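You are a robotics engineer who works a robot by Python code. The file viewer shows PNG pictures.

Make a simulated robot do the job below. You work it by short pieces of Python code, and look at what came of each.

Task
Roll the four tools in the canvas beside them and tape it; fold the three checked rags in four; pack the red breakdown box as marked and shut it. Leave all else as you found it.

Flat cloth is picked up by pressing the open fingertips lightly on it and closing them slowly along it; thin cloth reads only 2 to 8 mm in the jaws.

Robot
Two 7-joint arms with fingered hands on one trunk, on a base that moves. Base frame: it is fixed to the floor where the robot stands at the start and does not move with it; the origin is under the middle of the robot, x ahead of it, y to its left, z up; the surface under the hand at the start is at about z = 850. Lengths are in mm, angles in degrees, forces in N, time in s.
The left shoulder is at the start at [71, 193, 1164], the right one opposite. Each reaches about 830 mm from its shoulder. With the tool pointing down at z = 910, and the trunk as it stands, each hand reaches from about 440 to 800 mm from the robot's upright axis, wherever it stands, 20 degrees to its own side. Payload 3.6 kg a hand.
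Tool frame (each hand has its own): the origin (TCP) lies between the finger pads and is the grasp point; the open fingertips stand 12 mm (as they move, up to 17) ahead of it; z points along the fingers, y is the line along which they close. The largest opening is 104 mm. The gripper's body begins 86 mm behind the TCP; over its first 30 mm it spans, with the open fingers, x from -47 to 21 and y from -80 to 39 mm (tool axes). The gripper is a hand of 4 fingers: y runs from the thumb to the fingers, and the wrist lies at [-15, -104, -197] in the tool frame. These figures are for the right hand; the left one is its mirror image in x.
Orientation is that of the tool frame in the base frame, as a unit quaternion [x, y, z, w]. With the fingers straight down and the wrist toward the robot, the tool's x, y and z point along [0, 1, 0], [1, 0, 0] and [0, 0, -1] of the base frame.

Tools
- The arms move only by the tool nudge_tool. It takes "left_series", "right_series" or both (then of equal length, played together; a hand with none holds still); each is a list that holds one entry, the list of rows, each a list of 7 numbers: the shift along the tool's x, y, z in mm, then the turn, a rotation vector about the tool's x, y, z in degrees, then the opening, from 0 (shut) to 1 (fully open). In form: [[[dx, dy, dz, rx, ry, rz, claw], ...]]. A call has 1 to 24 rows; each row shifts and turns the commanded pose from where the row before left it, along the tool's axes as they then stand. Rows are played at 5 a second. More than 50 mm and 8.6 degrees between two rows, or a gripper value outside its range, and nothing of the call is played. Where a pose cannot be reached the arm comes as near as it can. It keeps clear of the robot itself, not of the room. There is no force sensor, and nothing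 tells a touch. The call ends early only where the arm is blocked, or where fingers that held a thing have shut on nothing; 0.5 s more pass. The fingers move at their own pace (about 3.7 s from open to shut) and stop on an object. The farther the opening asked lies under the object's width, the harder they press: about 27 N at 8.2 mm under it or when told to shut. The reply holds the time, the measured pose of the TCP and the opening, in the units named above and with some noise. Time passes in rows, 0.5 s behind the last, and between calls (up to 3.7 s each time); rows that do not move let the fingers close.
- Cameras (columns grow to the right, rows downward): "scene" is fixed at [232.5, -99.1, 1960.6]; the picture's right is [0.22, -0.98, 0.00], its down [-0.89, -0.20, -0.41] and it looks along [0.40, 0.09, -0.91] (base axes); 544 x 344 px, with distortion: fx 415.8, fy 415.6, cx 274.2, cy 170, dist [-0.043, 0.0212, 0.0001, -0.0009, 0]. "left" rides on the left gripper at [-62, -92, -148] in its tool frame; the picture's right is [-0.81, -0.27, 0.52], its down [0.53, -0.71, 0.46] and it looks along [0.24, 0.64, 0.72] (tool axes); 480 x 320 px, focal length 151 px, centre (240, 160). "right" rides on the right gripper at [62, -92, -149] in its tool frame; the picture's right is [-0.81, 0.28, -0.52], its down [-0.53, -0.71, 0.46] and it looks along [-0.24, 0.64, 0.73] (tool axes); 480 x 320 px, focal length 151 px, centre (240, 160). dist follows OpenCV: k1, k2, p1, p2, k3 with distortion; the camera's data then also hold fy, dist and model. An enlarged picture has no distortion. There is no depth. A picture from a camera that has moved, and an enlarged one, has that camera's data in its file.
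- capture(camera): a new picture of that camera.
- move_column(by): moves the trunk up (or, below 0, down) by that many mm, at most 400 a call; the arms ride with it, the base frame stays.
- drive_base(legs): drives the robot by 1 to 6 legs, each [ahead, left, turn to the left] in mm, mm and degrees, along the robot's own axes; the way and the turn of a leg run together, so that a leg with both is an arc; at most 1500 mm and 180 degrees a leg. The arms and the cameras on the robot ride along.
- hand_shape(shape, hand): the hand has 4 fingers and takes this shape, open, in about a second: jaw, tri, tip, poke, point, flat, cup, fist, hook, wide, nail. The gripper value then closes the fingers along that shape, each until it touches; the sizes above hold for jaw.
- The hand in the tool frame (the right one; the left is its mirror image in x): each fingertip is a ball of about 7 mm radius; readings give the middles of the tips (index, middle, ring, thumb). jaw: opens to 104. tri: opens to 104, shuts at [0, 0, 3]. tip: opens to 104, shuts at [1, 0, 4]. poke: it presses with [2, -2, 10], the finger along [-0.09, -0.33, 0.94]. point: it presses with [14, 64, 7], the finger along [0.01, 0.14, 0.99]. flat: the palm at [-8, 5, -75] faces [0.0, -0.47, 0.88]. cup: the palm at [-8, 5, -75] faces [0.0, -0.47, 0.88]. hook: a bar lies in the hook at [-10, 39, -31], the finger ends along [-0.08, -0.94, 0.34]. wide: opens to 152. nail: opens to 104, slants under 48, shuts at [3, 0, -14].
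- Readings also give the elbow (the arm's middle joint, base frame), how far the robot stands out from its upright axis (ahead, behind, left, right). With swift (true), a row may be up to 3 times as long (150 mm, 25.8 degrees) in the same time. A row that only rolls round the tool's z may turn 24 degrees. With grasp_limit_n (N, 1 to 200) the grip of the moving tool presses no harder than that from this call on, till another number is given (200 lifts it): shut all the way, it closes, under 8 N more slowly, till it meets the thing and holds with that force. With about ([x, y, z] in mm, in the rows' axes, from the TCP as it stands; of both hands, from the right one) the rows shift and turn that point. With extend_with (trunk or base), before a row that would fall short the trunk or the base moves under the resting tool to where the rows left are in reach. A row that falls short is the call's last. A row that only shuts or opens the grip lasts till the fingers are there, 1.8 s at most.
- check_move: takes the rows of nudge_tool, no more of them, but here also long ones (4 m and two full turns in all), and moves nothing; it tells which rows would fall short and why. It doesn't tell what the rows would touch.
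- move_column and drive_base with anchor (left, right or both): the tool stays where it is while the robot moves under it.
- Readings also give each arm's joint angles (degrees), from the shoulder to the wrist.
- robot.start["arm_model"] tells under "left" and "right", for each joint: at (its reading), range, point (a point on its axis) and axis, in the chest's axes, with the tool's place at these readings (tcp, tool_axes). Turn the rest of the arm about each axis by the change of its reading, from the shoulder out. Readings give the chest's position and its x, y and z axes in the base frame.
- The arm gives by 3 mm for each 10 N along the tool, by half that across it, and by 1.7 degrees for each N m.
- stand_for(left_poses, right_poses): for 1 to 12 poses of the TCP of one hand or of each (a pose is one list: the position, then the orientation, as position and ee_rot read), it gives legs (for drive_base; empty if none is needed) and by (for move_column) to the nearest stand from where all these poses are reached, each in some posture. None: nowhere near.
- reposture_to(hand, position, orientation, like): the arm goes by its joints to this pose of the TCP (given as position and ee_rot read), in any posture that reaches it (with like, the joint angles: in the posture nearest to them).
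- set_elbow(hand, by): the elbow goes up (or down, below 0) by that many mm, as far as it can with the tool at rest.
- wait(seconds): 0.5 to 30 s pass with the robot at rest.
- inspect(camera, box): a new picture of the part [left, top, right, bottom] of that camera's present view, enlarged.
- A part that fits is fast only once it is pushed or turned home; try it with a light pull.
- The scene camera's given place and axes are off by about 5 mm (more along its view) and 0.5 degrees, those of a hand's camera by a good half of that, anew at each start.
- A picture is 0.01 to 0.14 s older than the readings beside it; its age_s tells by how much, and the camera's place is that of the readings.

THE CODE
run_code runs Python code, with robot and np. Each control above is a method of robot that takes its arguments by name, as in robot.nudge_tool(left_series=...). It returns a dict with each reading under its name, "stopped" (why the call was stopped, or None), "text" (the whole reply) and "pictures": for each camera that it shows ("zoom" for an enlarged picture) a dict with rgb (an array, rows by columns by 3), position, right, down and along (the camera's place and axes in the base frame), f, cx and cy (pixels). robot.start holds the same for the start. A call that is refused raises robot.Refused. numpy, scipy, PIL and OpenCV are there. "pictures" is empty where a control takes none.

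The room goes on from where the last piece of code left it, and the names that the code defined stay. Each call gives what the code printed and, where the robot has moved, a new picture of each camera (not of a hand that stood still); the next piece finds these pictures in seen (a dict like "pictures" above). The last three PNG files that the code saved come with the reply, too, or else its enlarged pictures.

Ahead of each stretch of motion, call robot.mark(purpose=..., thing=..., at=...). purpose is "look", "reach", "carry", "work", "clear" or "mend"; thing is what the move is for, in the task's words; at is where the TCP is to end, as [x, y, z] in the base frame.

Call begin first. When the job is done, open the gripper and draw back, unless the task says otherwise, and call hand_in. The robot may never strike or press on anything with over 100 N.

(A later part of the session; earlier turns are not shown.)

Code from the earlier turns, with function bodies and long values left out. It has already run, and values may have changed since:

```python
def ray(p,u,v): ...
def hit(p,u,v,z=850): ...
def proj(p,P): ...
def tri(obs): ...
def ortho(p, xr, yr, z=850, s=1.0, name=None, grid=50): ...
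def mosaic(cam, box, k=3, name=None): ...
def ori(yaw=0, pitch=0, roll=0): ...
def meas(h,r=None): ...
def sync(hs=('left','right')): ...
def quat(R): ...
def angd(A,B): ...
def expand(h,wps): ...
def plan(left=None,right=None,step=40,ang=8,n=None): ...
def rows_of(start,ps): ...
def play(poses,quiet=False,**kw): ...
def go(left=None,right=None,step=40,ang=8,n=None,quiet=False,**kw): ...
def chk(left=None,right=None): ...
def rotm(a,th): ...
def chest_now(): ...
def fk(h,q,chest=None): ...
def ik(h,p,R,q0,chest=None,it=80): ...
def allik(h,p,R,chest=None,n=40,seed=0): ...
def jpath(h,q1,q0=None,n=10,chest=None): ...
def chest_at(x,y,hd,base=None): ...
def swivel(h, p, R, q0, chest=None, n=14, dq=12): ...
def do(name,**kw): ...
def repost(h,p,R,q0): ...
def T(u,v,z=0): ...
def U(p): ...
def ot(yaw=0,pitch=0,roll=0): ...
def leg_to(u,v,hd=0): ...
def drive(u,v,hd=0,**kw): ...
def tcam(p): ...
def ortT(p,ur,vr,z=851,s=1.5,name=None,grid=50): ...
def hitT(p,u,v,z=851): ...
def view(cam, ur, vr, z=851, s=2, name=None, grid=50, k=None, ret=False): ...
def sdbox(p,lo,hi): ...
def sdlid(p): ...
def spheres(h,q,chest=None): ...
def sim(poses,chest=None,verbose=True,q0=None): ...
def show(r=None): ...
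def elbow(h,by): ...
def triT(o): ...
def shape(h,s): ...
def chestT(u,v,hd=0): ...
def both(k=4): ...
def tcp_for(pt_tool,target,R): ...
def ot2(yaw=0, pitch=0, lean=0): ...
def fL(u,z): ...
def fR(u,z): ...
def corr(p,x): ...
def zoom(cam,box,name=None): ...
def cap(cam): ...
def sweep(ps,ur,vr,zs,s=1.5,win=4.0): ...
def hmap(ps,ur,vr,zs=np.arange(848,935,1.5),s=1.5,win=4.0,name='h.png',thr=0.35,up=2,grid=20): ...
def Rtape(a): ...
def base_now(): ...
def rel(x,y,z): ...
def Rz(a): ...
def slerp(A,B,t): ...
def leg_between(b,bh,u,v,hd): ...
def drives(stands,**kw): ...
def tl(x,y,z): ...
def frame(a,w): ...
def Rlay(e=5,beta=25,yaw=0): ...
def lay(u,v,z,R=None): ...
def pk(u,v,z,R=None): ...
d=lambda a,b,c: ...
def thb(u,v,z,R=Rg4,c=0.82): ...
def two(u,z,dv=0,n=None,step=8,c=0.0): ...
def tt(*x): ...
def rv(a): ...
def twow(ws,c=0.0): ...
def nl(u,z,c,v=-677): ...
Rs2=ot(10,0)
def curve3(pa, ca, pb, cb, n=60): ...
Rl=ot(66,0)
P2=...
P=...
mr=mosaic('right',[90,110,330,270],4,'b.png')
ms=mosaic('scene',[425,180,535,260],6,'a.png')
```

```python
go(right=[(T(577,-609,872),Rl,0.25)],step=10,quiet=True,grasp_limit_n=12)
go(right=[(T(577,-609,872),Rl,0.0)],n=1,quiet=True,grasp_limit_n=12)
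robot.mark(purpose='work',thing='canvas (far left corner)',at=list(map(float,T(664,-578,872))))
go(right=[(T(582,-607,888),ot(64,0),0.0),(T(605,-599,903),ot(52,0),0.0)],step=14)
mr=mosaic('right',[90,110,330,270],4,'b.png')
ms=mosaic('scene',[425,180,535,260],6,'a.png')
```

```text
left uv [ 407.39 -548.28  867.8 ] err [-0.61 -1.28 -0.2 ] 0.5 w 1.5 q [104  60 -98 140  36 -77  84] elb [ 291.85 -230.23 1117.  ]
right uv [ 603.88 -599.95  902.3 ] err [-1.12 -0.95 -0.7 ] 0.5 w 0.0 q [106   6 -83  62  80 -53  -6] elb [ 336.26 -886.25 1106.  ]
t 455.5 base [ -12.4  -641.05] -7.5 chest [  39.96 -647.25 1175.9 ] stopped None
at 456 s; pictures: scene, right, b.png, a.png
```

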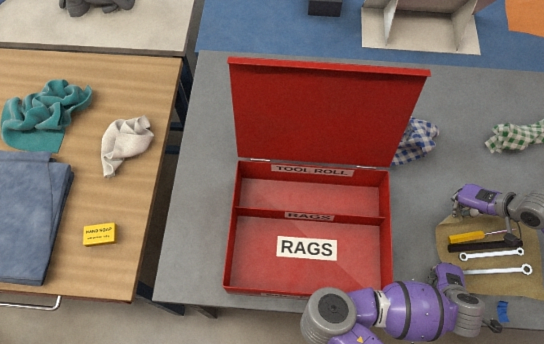

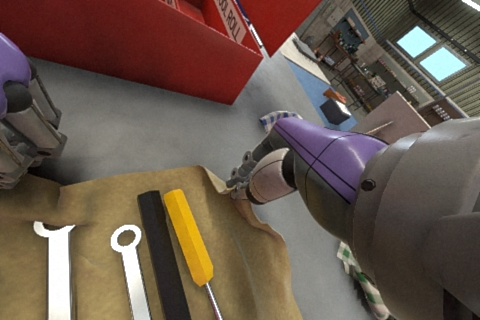

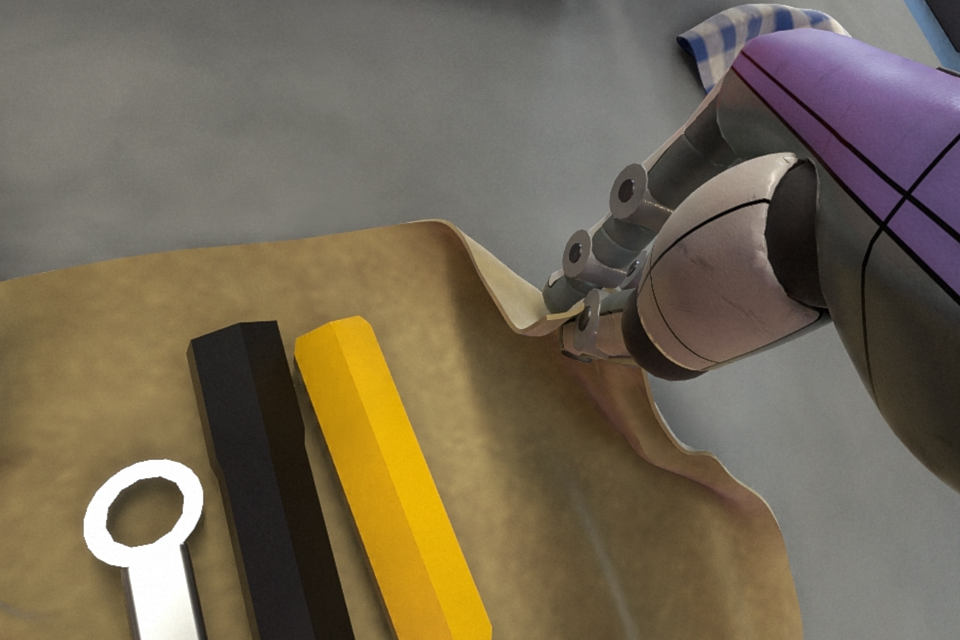

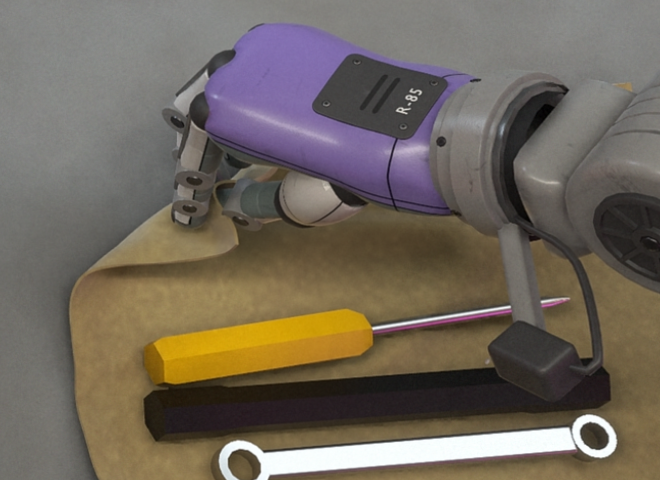

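```python
P=plan(right=[(T(632,-590,897),ot(40,0),0.0),(T(646,-585,886),ot(32,0),0.0)],step=14)
s=sim(P); play(P,quiet=True)
robot.mark(purpose='clear',thing='canvas (far left corner)',at=list(map(float,T(640,-595,935))))
go(right=[(T(646,-585,886),ot(32,0),0.25),(T(644,-588,910),ot(32,0),0.3),(T(625,-615,940),ot(28,0),0.35)],step=[40,13,40],quiet=True)
robot.mark(purpose='reach',thing='canvas (near right corner)',at=list(map(float,T(422,-806,860))))
P=plan(right=[(T(480,-785,935),ot(2,0),0.42),(T(430,-806,905),ot(-4,0.3),0.42)],step=45)
s=sim(P); play(P)
view('scene',(320,760),(-900,-460),z=858,s=2,name='a.png')
view('right',(330,530),(-900,-700),z=852,s=4,name='b.png',grid=20)
```

```text
right rows 5 fail None {'box': (155, 'palm', 4), 'lid': (155, 'palm', 4), 'table': (68, 'palm', 4)} q [107.4   -3.61 -86.6   48.22  69.59 -49.85  16.06] elb [ 339.88 -832.72 1109.78]
arm-arm 96 4
right rows 7 fail None {'box': (224, 'palm', 0), 'lid': (232, 'palm', 0), 'table': (87, 'palm', 6)} q [107.52  48.96 -92.38 131.52  40.71 -81.09  83.41] elb [  223.71 -1084.42  1123.61]
arm-arm 112 6
left uv [ 407.38 -548.38  868.1 ] err [-0.62 -1.38  0.1 ] 0.5 w 1.5 q [104  60 -98 140  36 -78  84] elb [ 291.85 -230.23 1116.  ]
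right uv [ 429.31 -807.27  904.2 ] err [-0.69 -1.27 -0.8 ] 0.5 w 44.1 q [106  49 -91 132  40 -81  83] elb [  221.05 -1086.27  1119.  ]
t 461.4 base [ -12.4  -641.05] -7.5 chest [  39.95 -647.35 1175.3 ] stopped None
at 461 s; pictures: scene, right, a.png, b.png
```

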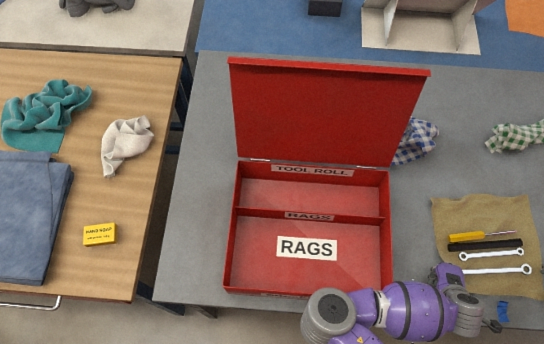

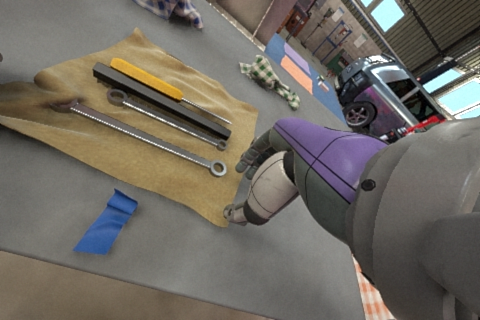

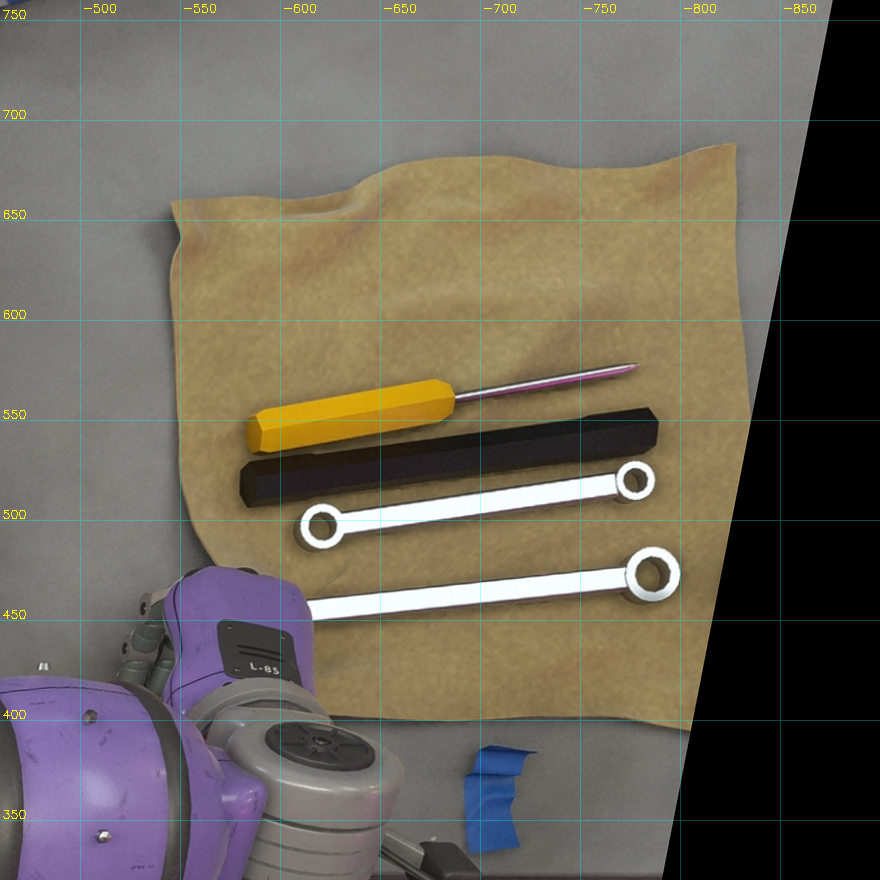

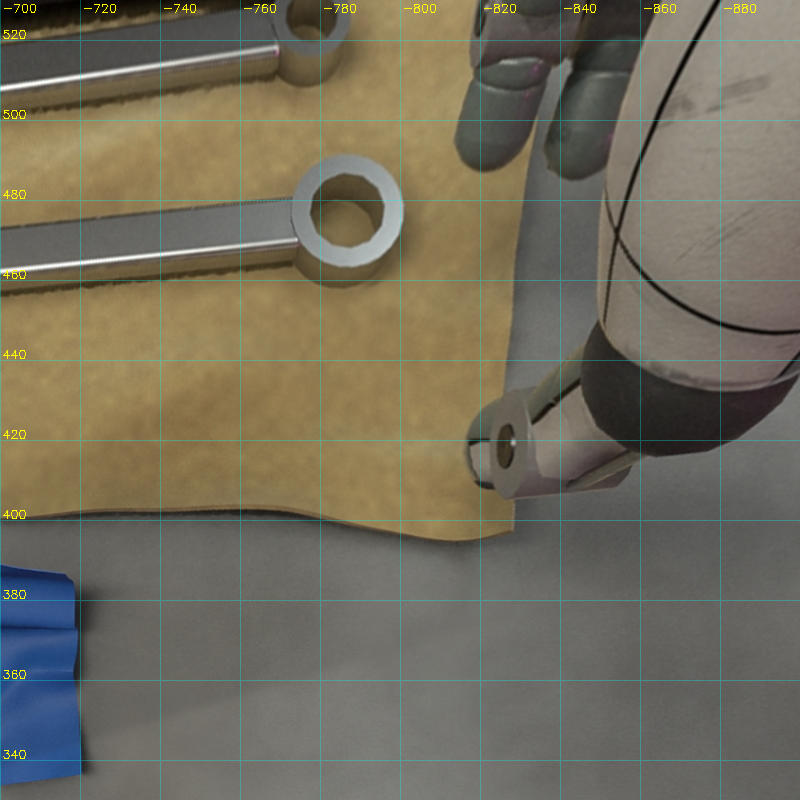

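```python
mr=mosaic('right',[165,150,265,245],6,'b.png')
ml=mosaic('left',[190,20,480,280],4,'a.png')
```

```text
at 461 s; pictures: b.png, a.png
```

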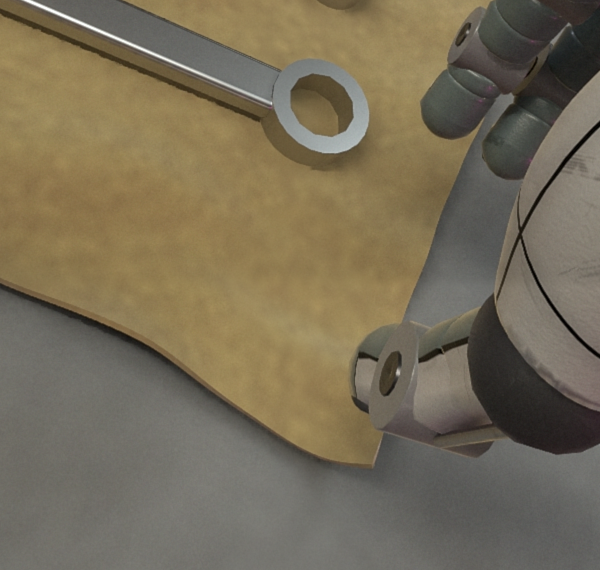

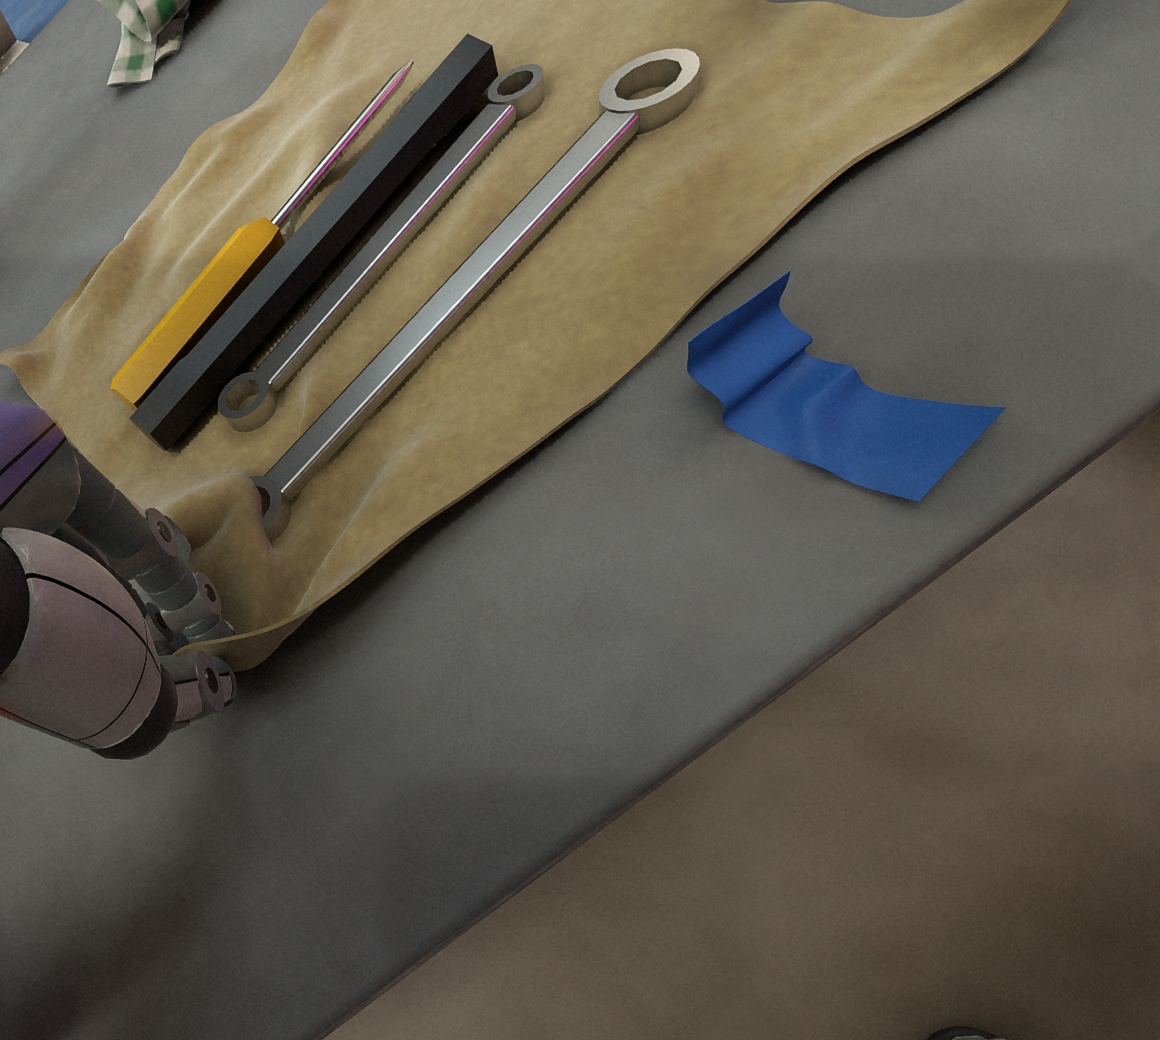

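```python
ml=mosaic('left',[380,0,480,70],6,'a.png')
```

```text
at 461 s; pictures: a.png
```

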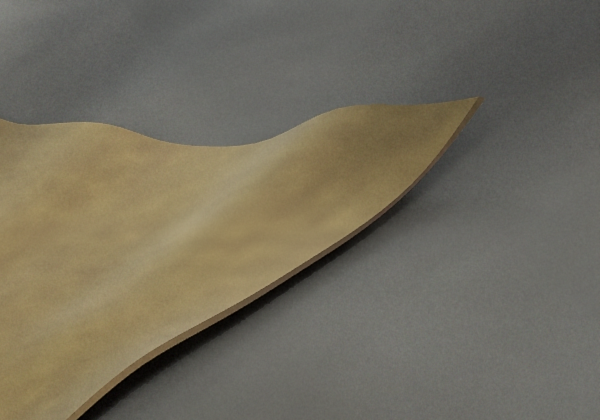

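```python
print(triT([(ml,481,97),(mr,373,466)]))
curve3(mr,[(340,463),(300,448),(250,413),(170,357),(100,325)],ml,[(481,97),(450,140),(410,187),(350,230),(250,292),(150,352),(75,415)])
print(hitT(ml,230,146,852),hitT(ml,350,106,858), hitT(ml,350,106,852))
```

```text
(array([ 393.58, -823.08,  863.84]), array([0.4, 0.4]))
(340, 463) (0.0, array([ 395.7, -820.9,  850.8]), array([402., 193.]))
(300, 448) (0.0, array([ 393.9, -809. ,  856. ]), array([371., 215.]))
(250, 413) (0.0, array([ 396.7, -796. ,  855.6]), array([281., 273.]))
(170, 357) (0.0, array([ 400. , -775.2,  858.1]), array([160., 346.]))
(100, 325) (0.2, array([ 399.8, -759.5,  859.8]), array([ 88., 404.]))
[ 425.69 -827.88  852.  ] [ 411.26 -829.32  858.  ] [ 414.86 -837.99  852.  ]
at 461 s; pictures: none, as the robot has not moved
```

```python
def flatpinch(h,u,v,yaw,c0,z=860.5,keep='fingers',pitch=0.3,n=8):
    # TCP start (u,v); returns waypoints closing with one side kept in place
    R=ot(yaw,pitch);a=np.radians(yaw);e=np.array([np.cos(a),np.sin(a)])
    k={'fingers':1,'thumb':-1,'mid':0}[keep]
    q=np.array([u,v])+k*e*52*c0
    return (T(u,v,z),R,c0),(T(q[0],q[1],z+0.7),R,0.0)
w0,w1=flatpinch('right',404,-816,28,0.34)
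P=plan(right=[(T(403,-816,878),ot(28,0.3),0.34),w0],step=[12,7],ang=12)
s=sim(P); play(P,grasp_limit_n=15)
mr=mosaic('right',[165,140,285,245],6,'b.png')
ml=mosaic('left',[380,0,480,70],6,'a.png')
```

```text
right rows 7 fail None {'box': (342, 'cam', 0), 'lid': (454, 'palm', 0), 'table': (43, 'palm', 6)} q [104.27  60.56 -97.53 129.73  44.79 -51.    47.5 ] elb [  168.2  -1118.78  1118.73]
arm-arm 123 0
left uv [ 407.19 -548.25  868.2 ] err [-0.81 -1.25  0.2 ] 0.5 w 1.5 q [104  60 -98 140  36 -77  84] elb [ 291.85 -230.23 1117.  ]
right uv [ 404.25 -817.14  862.4 ] err [ 0.25 -1.14  1.9 ] 0.2 w 35.1 q [104  61 -97 130  45 -51  48] elb [  167.46 -1119.63  1120.  ]
t 463.1 base [ -12.41 -641.15] -7.5 chest [  39.48 -647.08 1175.9 ] stopped None
at 463 s; pictures: scene, right, b.png, a.png
```

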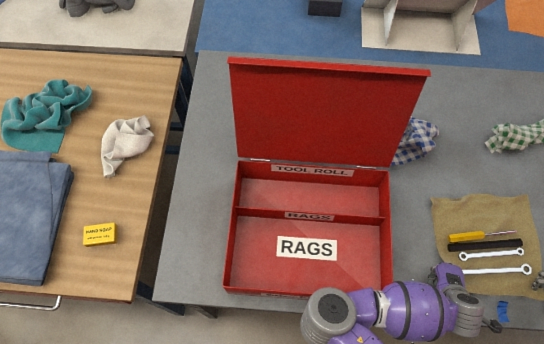

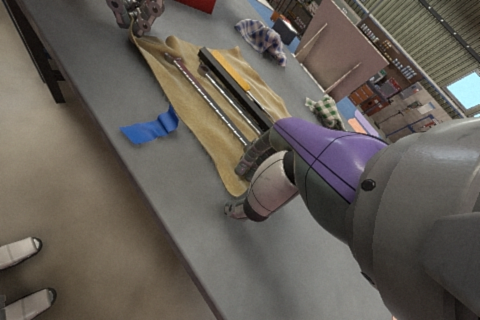

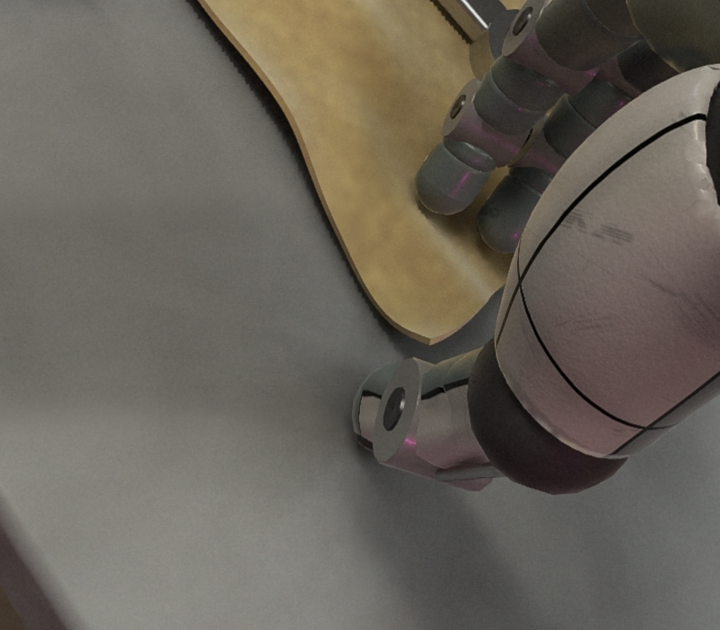

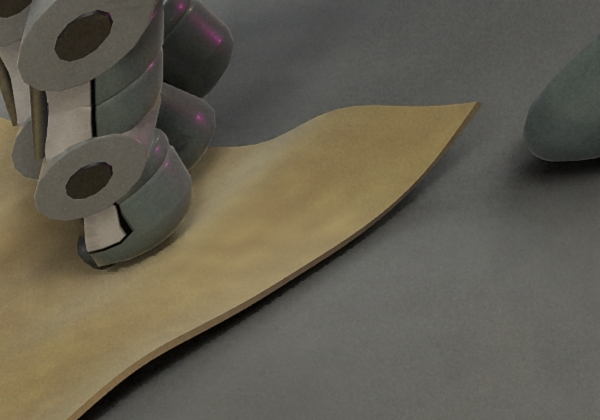

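```python
go(right=[w1],n=7,quiet=True,grasp_limit_n=18)
go(right=[(w1[0]+d(0,0,2),w1[1],0.0),(T(420,-812,880),ot(22,0),0.0)],n=[2,2])
mr=mosaic('right',[165,140,285,245],6,'b.png')
ml=mosaic('left',[360,0,480,80],6,'a.png')
```

```text
left uv [ 407.49 -548.3   868.  ] err [-0.51 -1.3   0.  ] 0.5 w 1.5 q [104  60 -98 140  36 -77  84] elb [ 291.85 -230.23 1117.  ]
right uv [ 419.72 -813.21  879.6 ] err [-0.28 -1.21 -0.4 ] 0.4 w 4.0 q [106  58 -94 129  46 -57  53] elb [  181.66 -1112.67  1122.  ]
t 466.4 base [ -12.4  -641.05] -7.5 chest [  40.08 -647.17 1175.7 ] stopped None
at 466 s; pictures: scene, right, b.png, a.png
```

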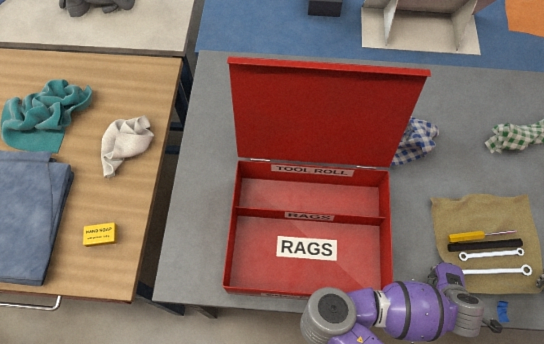

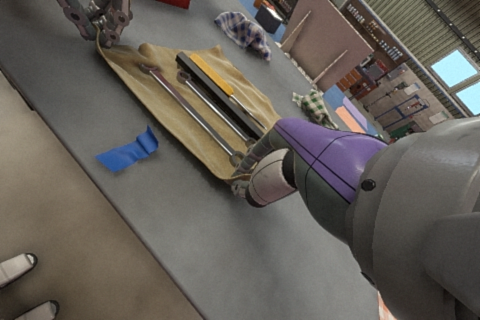

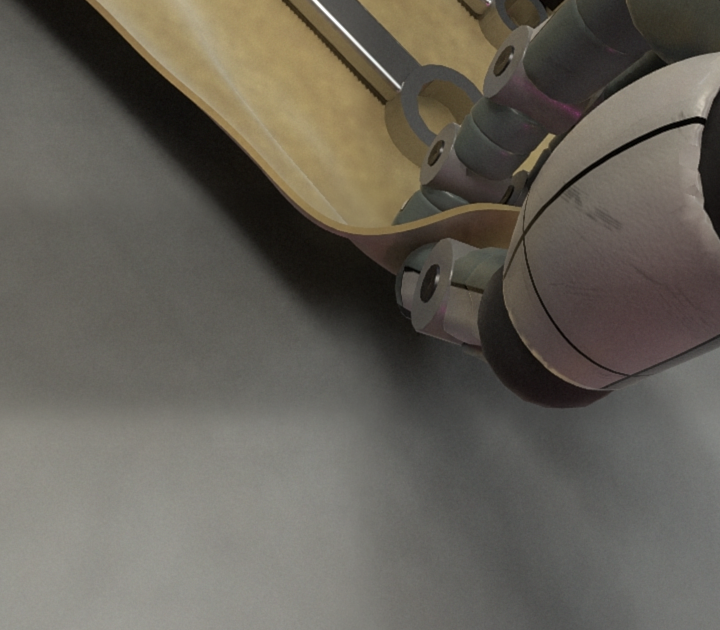

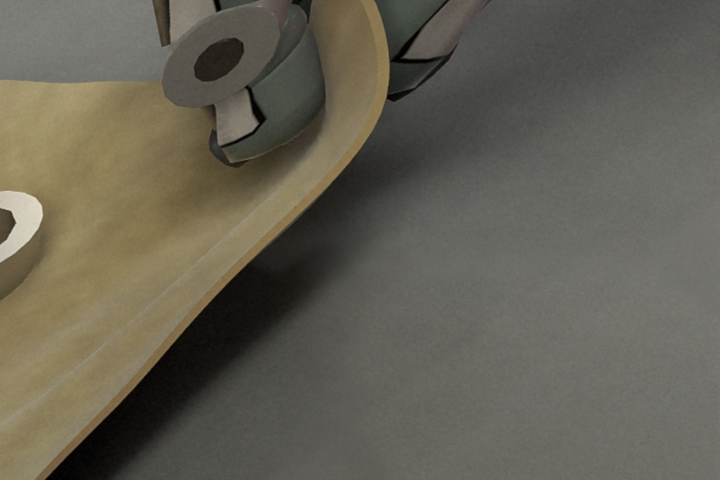

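```python
robot.mark(purpose='work',thing='canvas (roll near flap over the tools)',at=list(map(float,T(503,-810,944))))
RLc=ot(-12,-4);RRc=ot(14,-4)
P=plan(left=[(T(428,-551,882),RLc,0),(T(465,-553,918),RLc,0),(T(500,-553,948),RLc,0)],
       right=[(T(437,-811,887),ot(18,-2),0),(T(470,-810,917),RRc,0),(T(502,-810,943),RRc,0)],step=8)
s=sim(P); play(P,grasp_limit_n=18)
view('scene',(380,740),(-880,-480),z=858,s=2,name='a.png')
mr=mosaic('right',[20,90,300,300],4,'b.png')
ml=mosaic('left',[180,60,480,300],4,'c.png')
```

```text
left rows 17 fail None {'box': (69, 'forearm', 0), 'lid': (190, 'palm', 16), 'table': (52, 'palm', 0)} q [115.71  55.28 -89.8  123.25  57.41 -75.3   67.85] elb [ 314.85 -247.8  1157.25]
right rows 17 fail None {'box': (363, 'cam', 10), 'lid': (416, 'palm', 16), 'table': (64, 'palm', 0)} q [114.94  46.06 -89.38 111.5   62.84 -66.1   49.19] elb [  239.69 -1074.59  1152.65]
arm-arm 133 10
left uv [ 498.9  -554.44  947.7 ] err [-1.1  -1.44 -0.3 ] 0.4 w 1.1 q [114  55 -88 124  57 -76  68] elb [ 315.47 -247.96 1151.  ]
right uv [ 501.62 -810.62  942.  ] err [-0.38 -0.62 -1.  ] 0.3 w 4.0 q [115  46 -90 112  63 -66  49] elb [  238.81 -1075.81  1153.  ]
t 470.5 base [ -12.4  -641.05] -7.5 chest [  40.26 -647.3  1174.9 ] stopped None
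at 471 s; pictures: scene, right, left, a.png, b.png, c.png
```

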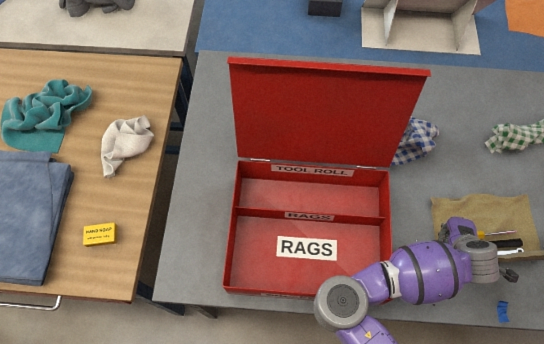

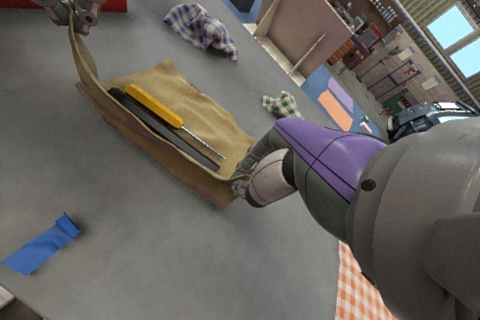

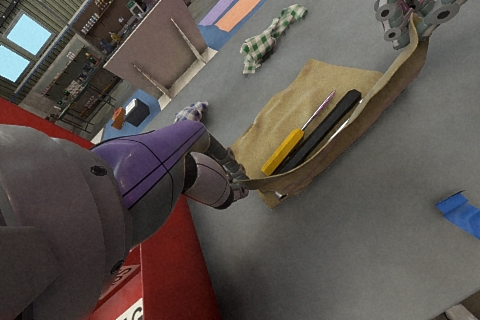

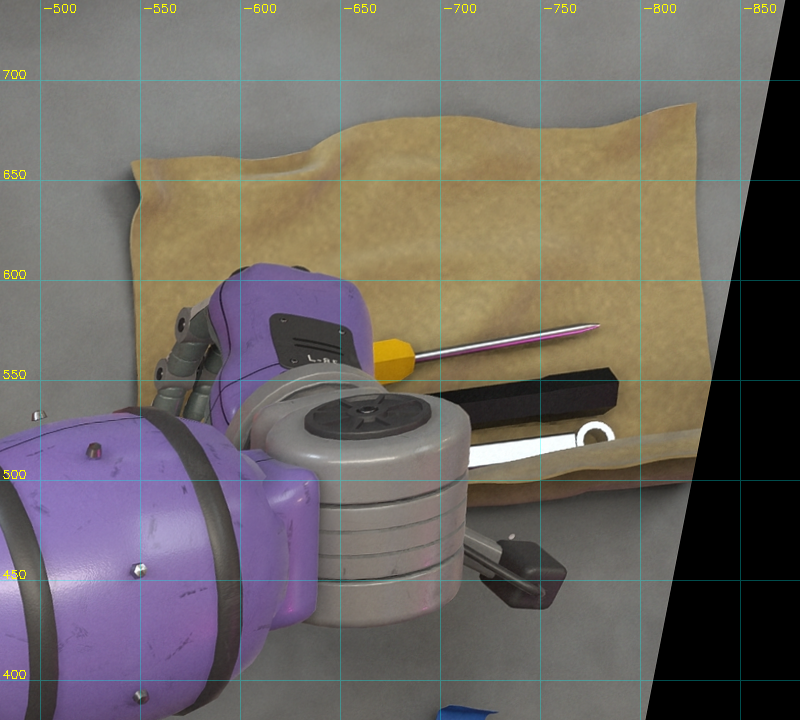

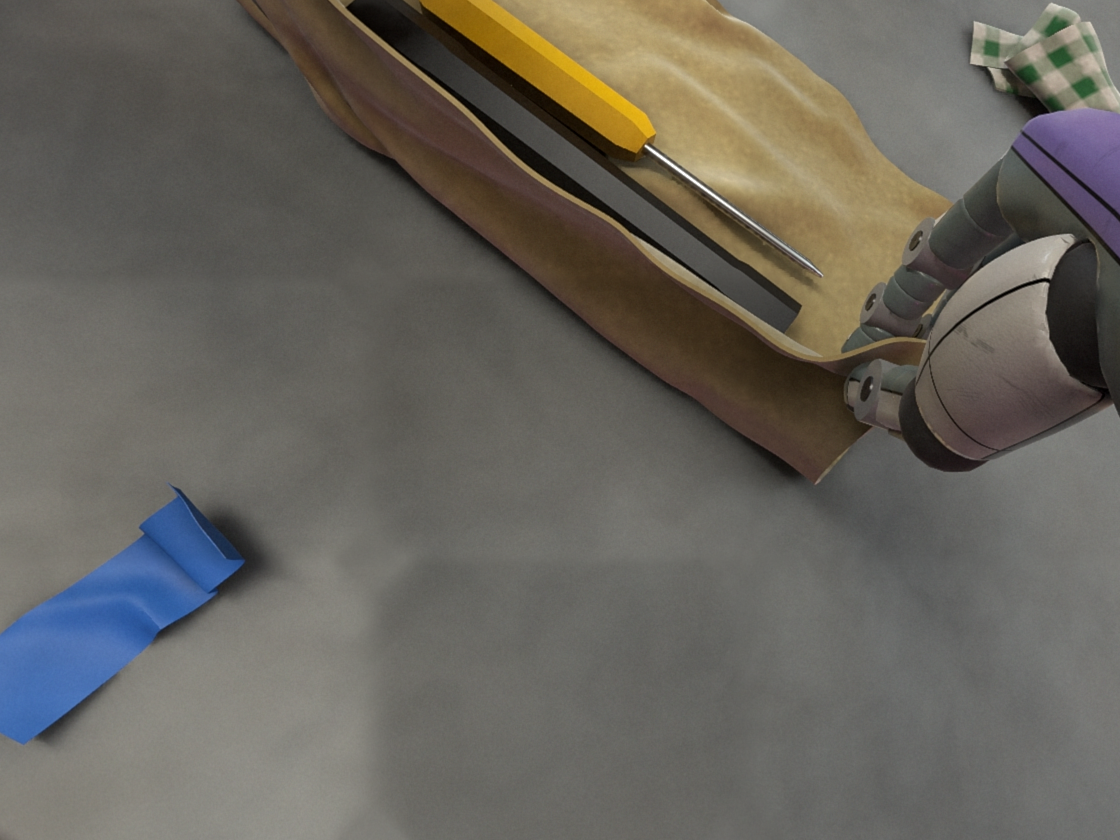

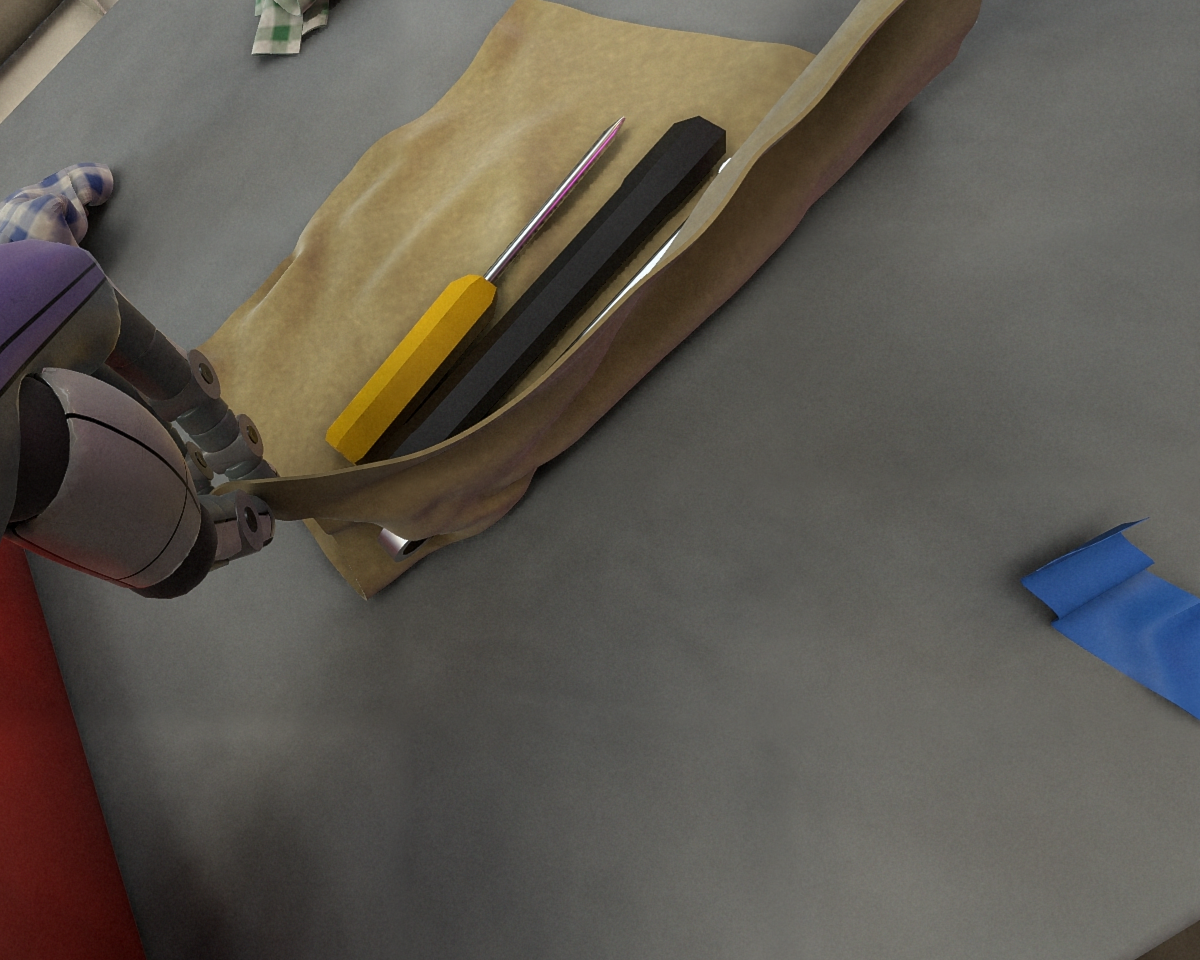

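```python
robot.mark(purpose='work',thing='canvas (roll near flap over the tools)',at=list(map(float,T(572,-808,892))))
P=plan(left=[(T(540,-554,946),ot(-12,-8),0),(T(567,-554,924),ot(-12,-10),0),(T(580,-554,896),ot(-12,-10),0)],
       right=[(T(540,-809,941),ot(14,-8),0),(T(563,-809,920),ot(14,-10),0),(T(573,-809,893),ot(14,-10),0)],step=8)
s=sim(P); play(P,grasp_limit_n=18)
view('scene',(380,740),(-880,-480),z=870,s=2,name='a.png')
mr=mosaic('right',[20,90,300,300],4,'b.png')
ml=mosaic('left',[180,60,480,300],4,'c.png')
```

```text
left rows 15 fail None {'box': (91, 'forearm', 14), 'lid': (133, 'palm', 14), 'table': (74, 'palm', 14)} q [110.54  45.17 -89.47  97.12  62.65 -68.26  52.7 ] elb [ 346.5  -291.66 1132.93]
right rows 15 fail None {'box': (354, 'cam', 14), 'lid': (390, 'palm', 14), 'table': (71, 'palm', 14)} q [111.98  32.99 -91.28  85.13  69.81 -62.04  35.21] elb [  286.01 -1021.39  1133.9 ]
arm-arm 123 10
left uv [ 579.17 -554.64  895.7 ] err [-0.83 -0.64 -0.3 ] 0.2 w 1.1 q [111  45 -90  97  63 -68  53] elb [ 347.21 -292.21 1135.  ]
right uv [ 572.11 -809.35  892.8 ] err [-0.89 -0.35 -0.2 ] 0.5 w 4.0 q [112  33 -92  85  70 -61  35] elb [  285.21 -1023.15  1135.  ]
t 474.0 base [ -12.4  -641.05] -7.5 chest [  39.98 -647.15 1175.3 ] stopped None
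at 484 s; pictures: scene, right, left, a.png, b.png, c.png
```

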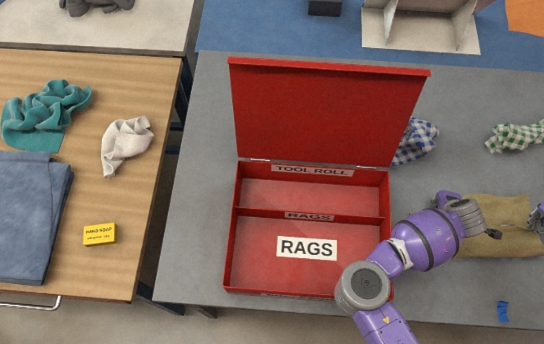

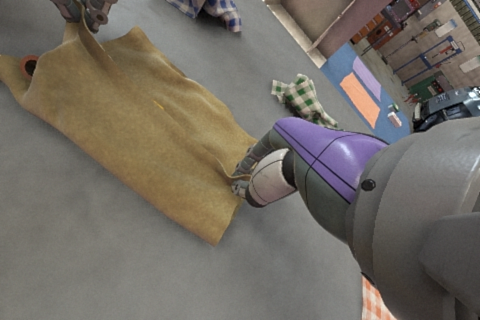

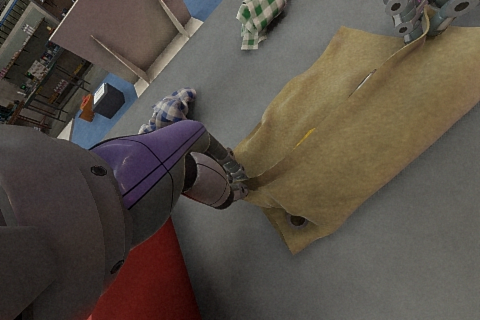

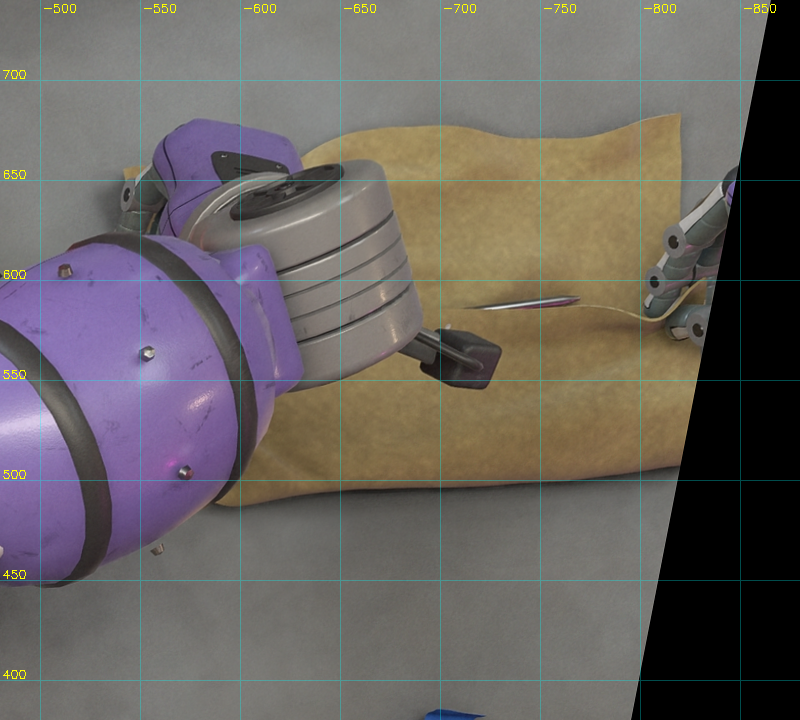

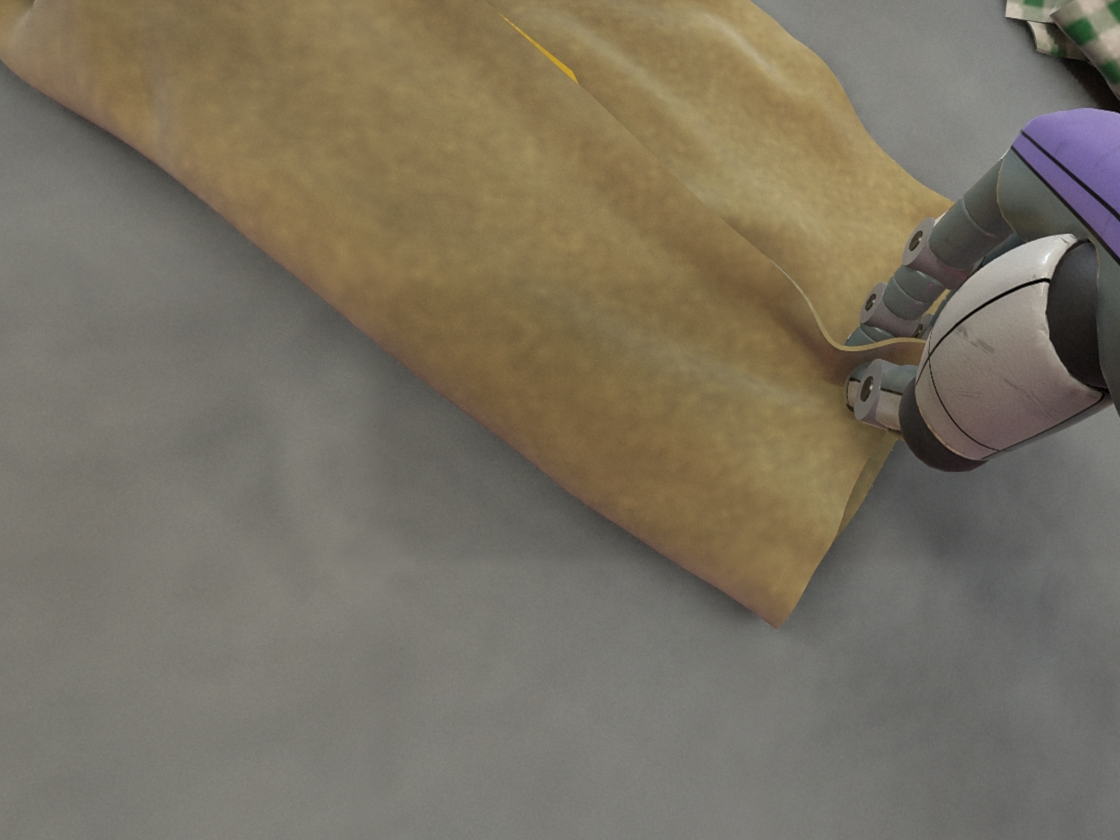

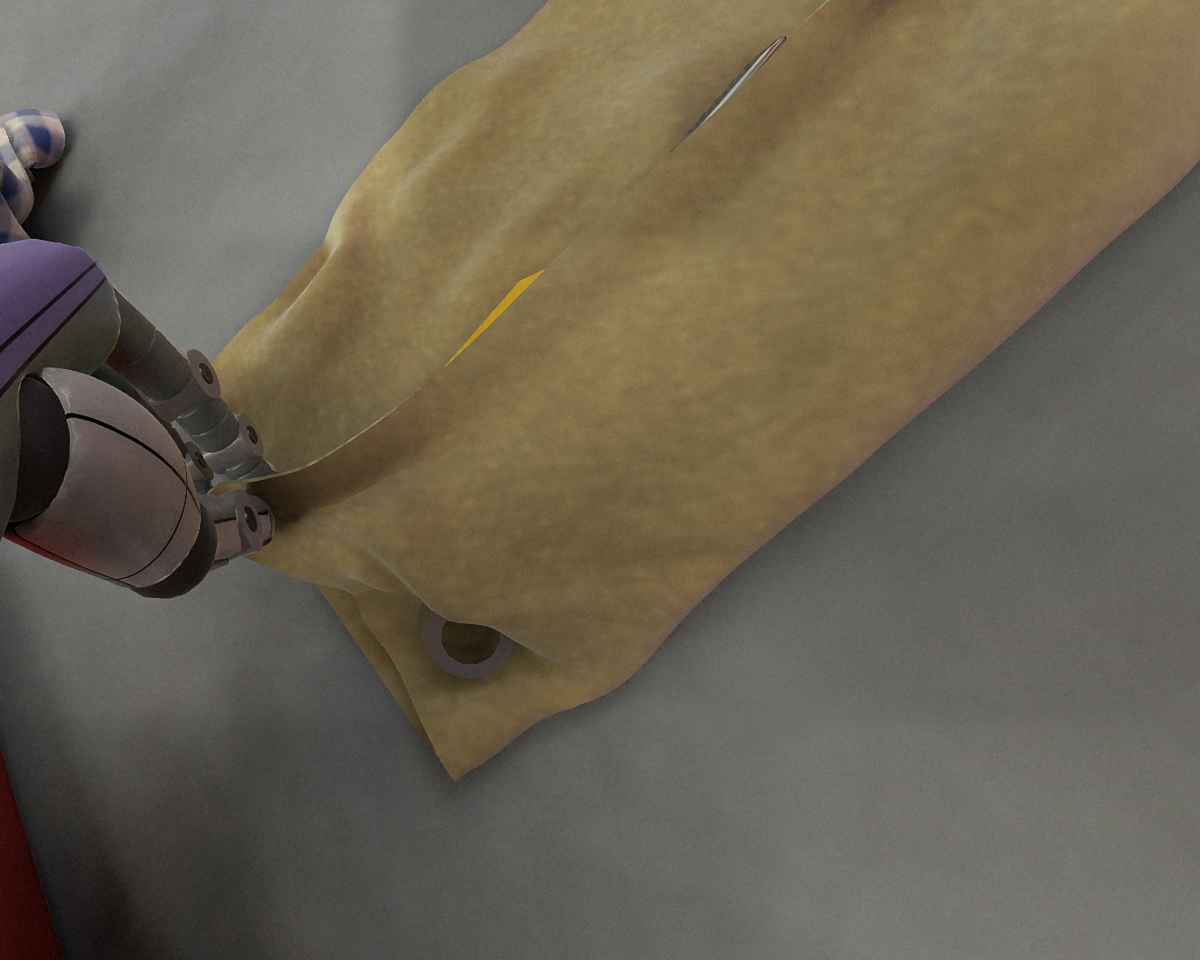

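```python
print(hitT(ml,540,272,866),hitT(ml,785,38,856),hitT(ml,466,640,880))
robot.mark(purpose='clear',thing='canvas (near flap)',at=list(map(float,T(585,-809,925))))
P=plan(left=[(T(586,-554,890),ot(-12,-6),0),(T(586,-554,890),ot(-12,-6),0.26),(T(588,-553,925),ot(-10,-3),0.34)],
       right=[(T(578,-809,886),ot(14,-6),0),(T(578,-809,886),ot(14,-6),0.26),(T(582,-809,925),ot(12,-3),0.34)],step=[10,40,13])
s=sim(P); play(P,quiet=True)
robot.mark(purpose='reach',thing='canvas (far corners)',at=list(map(float,T(680,-812,860))))
P=plan(left=[(T(640,-556,920),ot(0,0),0.36)],right=[(T(660,-810,915),ot(0,0),0.36)],step=35)
s=sim(P); play(P)
view('scene',(420,740),(-880,-480),z=858,s=2,name='a.png')
mr=mosaic('right',[20,60,300,300],4,'b.png')
ml=mosaic('left',[180,60,480,300],4,'c.png')
```

```text
[ 586.53 -674.49  866.  ] [ 594.63 -781.47  856.  ] [ 517.15 -581.47  880.  ]
left rows 6 fail None {'box': (84, 'forearm', 1), 'lid': (130, 'palm', 4), 'table': (70, 'palm', 0)} q [112.62  47.7  -89.39 102.51  56.8  -67.77  58.96] elb [ 339.67 -280.11 1143.16]
right rows 6 fail None {'box': (354, 'cam', 0), 'lid': (391, 'palm', 3), 'table': (66, 'palm', 0)} q [113.92  36.04 -90.59  90.85  64.5  -59.94  41.76] elb [  276.71 -1034.72  1144.91]
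arm-arm 127 5
left rows 3 fail None {'box': (98, 'forearm', 2), 'lid': (112, 'palm', 2), 'table': (102, 'palm', 2)} q [111.37  40.84 -88.57  91.25  51.41 -68.93  65.34] elb [ 358.62 -312.08 1135.12]
right rows 3 fail None {'box': (340, 'cam', 2), 'lid': (352, 'cam', 2), 'table': (97, 'palm', 2)} q [113.01  23.96 -90.96  69.48  60.45 -57.53  46.72] elb [ 311.62 -978.94 1137.28]
arm-arm 92 2
left uv [ 638.77 -557.79  920.1 ] err [-1.23 -1.79  0.1 ] 0.3 w 35.9 q [112  41 -89  91  51 -69  66] elb [ 359.2  -313.23 1137.  ]
right uv [ 659.11 -809.87  914.4 ] err [-0.89  0.13 -0.6 ] 0.6 w 37.4 q [112  24 -90  69  60 -58  46] elb [ 311.02 -979.52 1134.  ]
t 487.3 base [ -12.3  -641.07] -7.5 chest [  40.14 -647.38 1175.6 ] stopped None
at 487 s; pictures: scene, right, left, a.png, b.png, c.png
```

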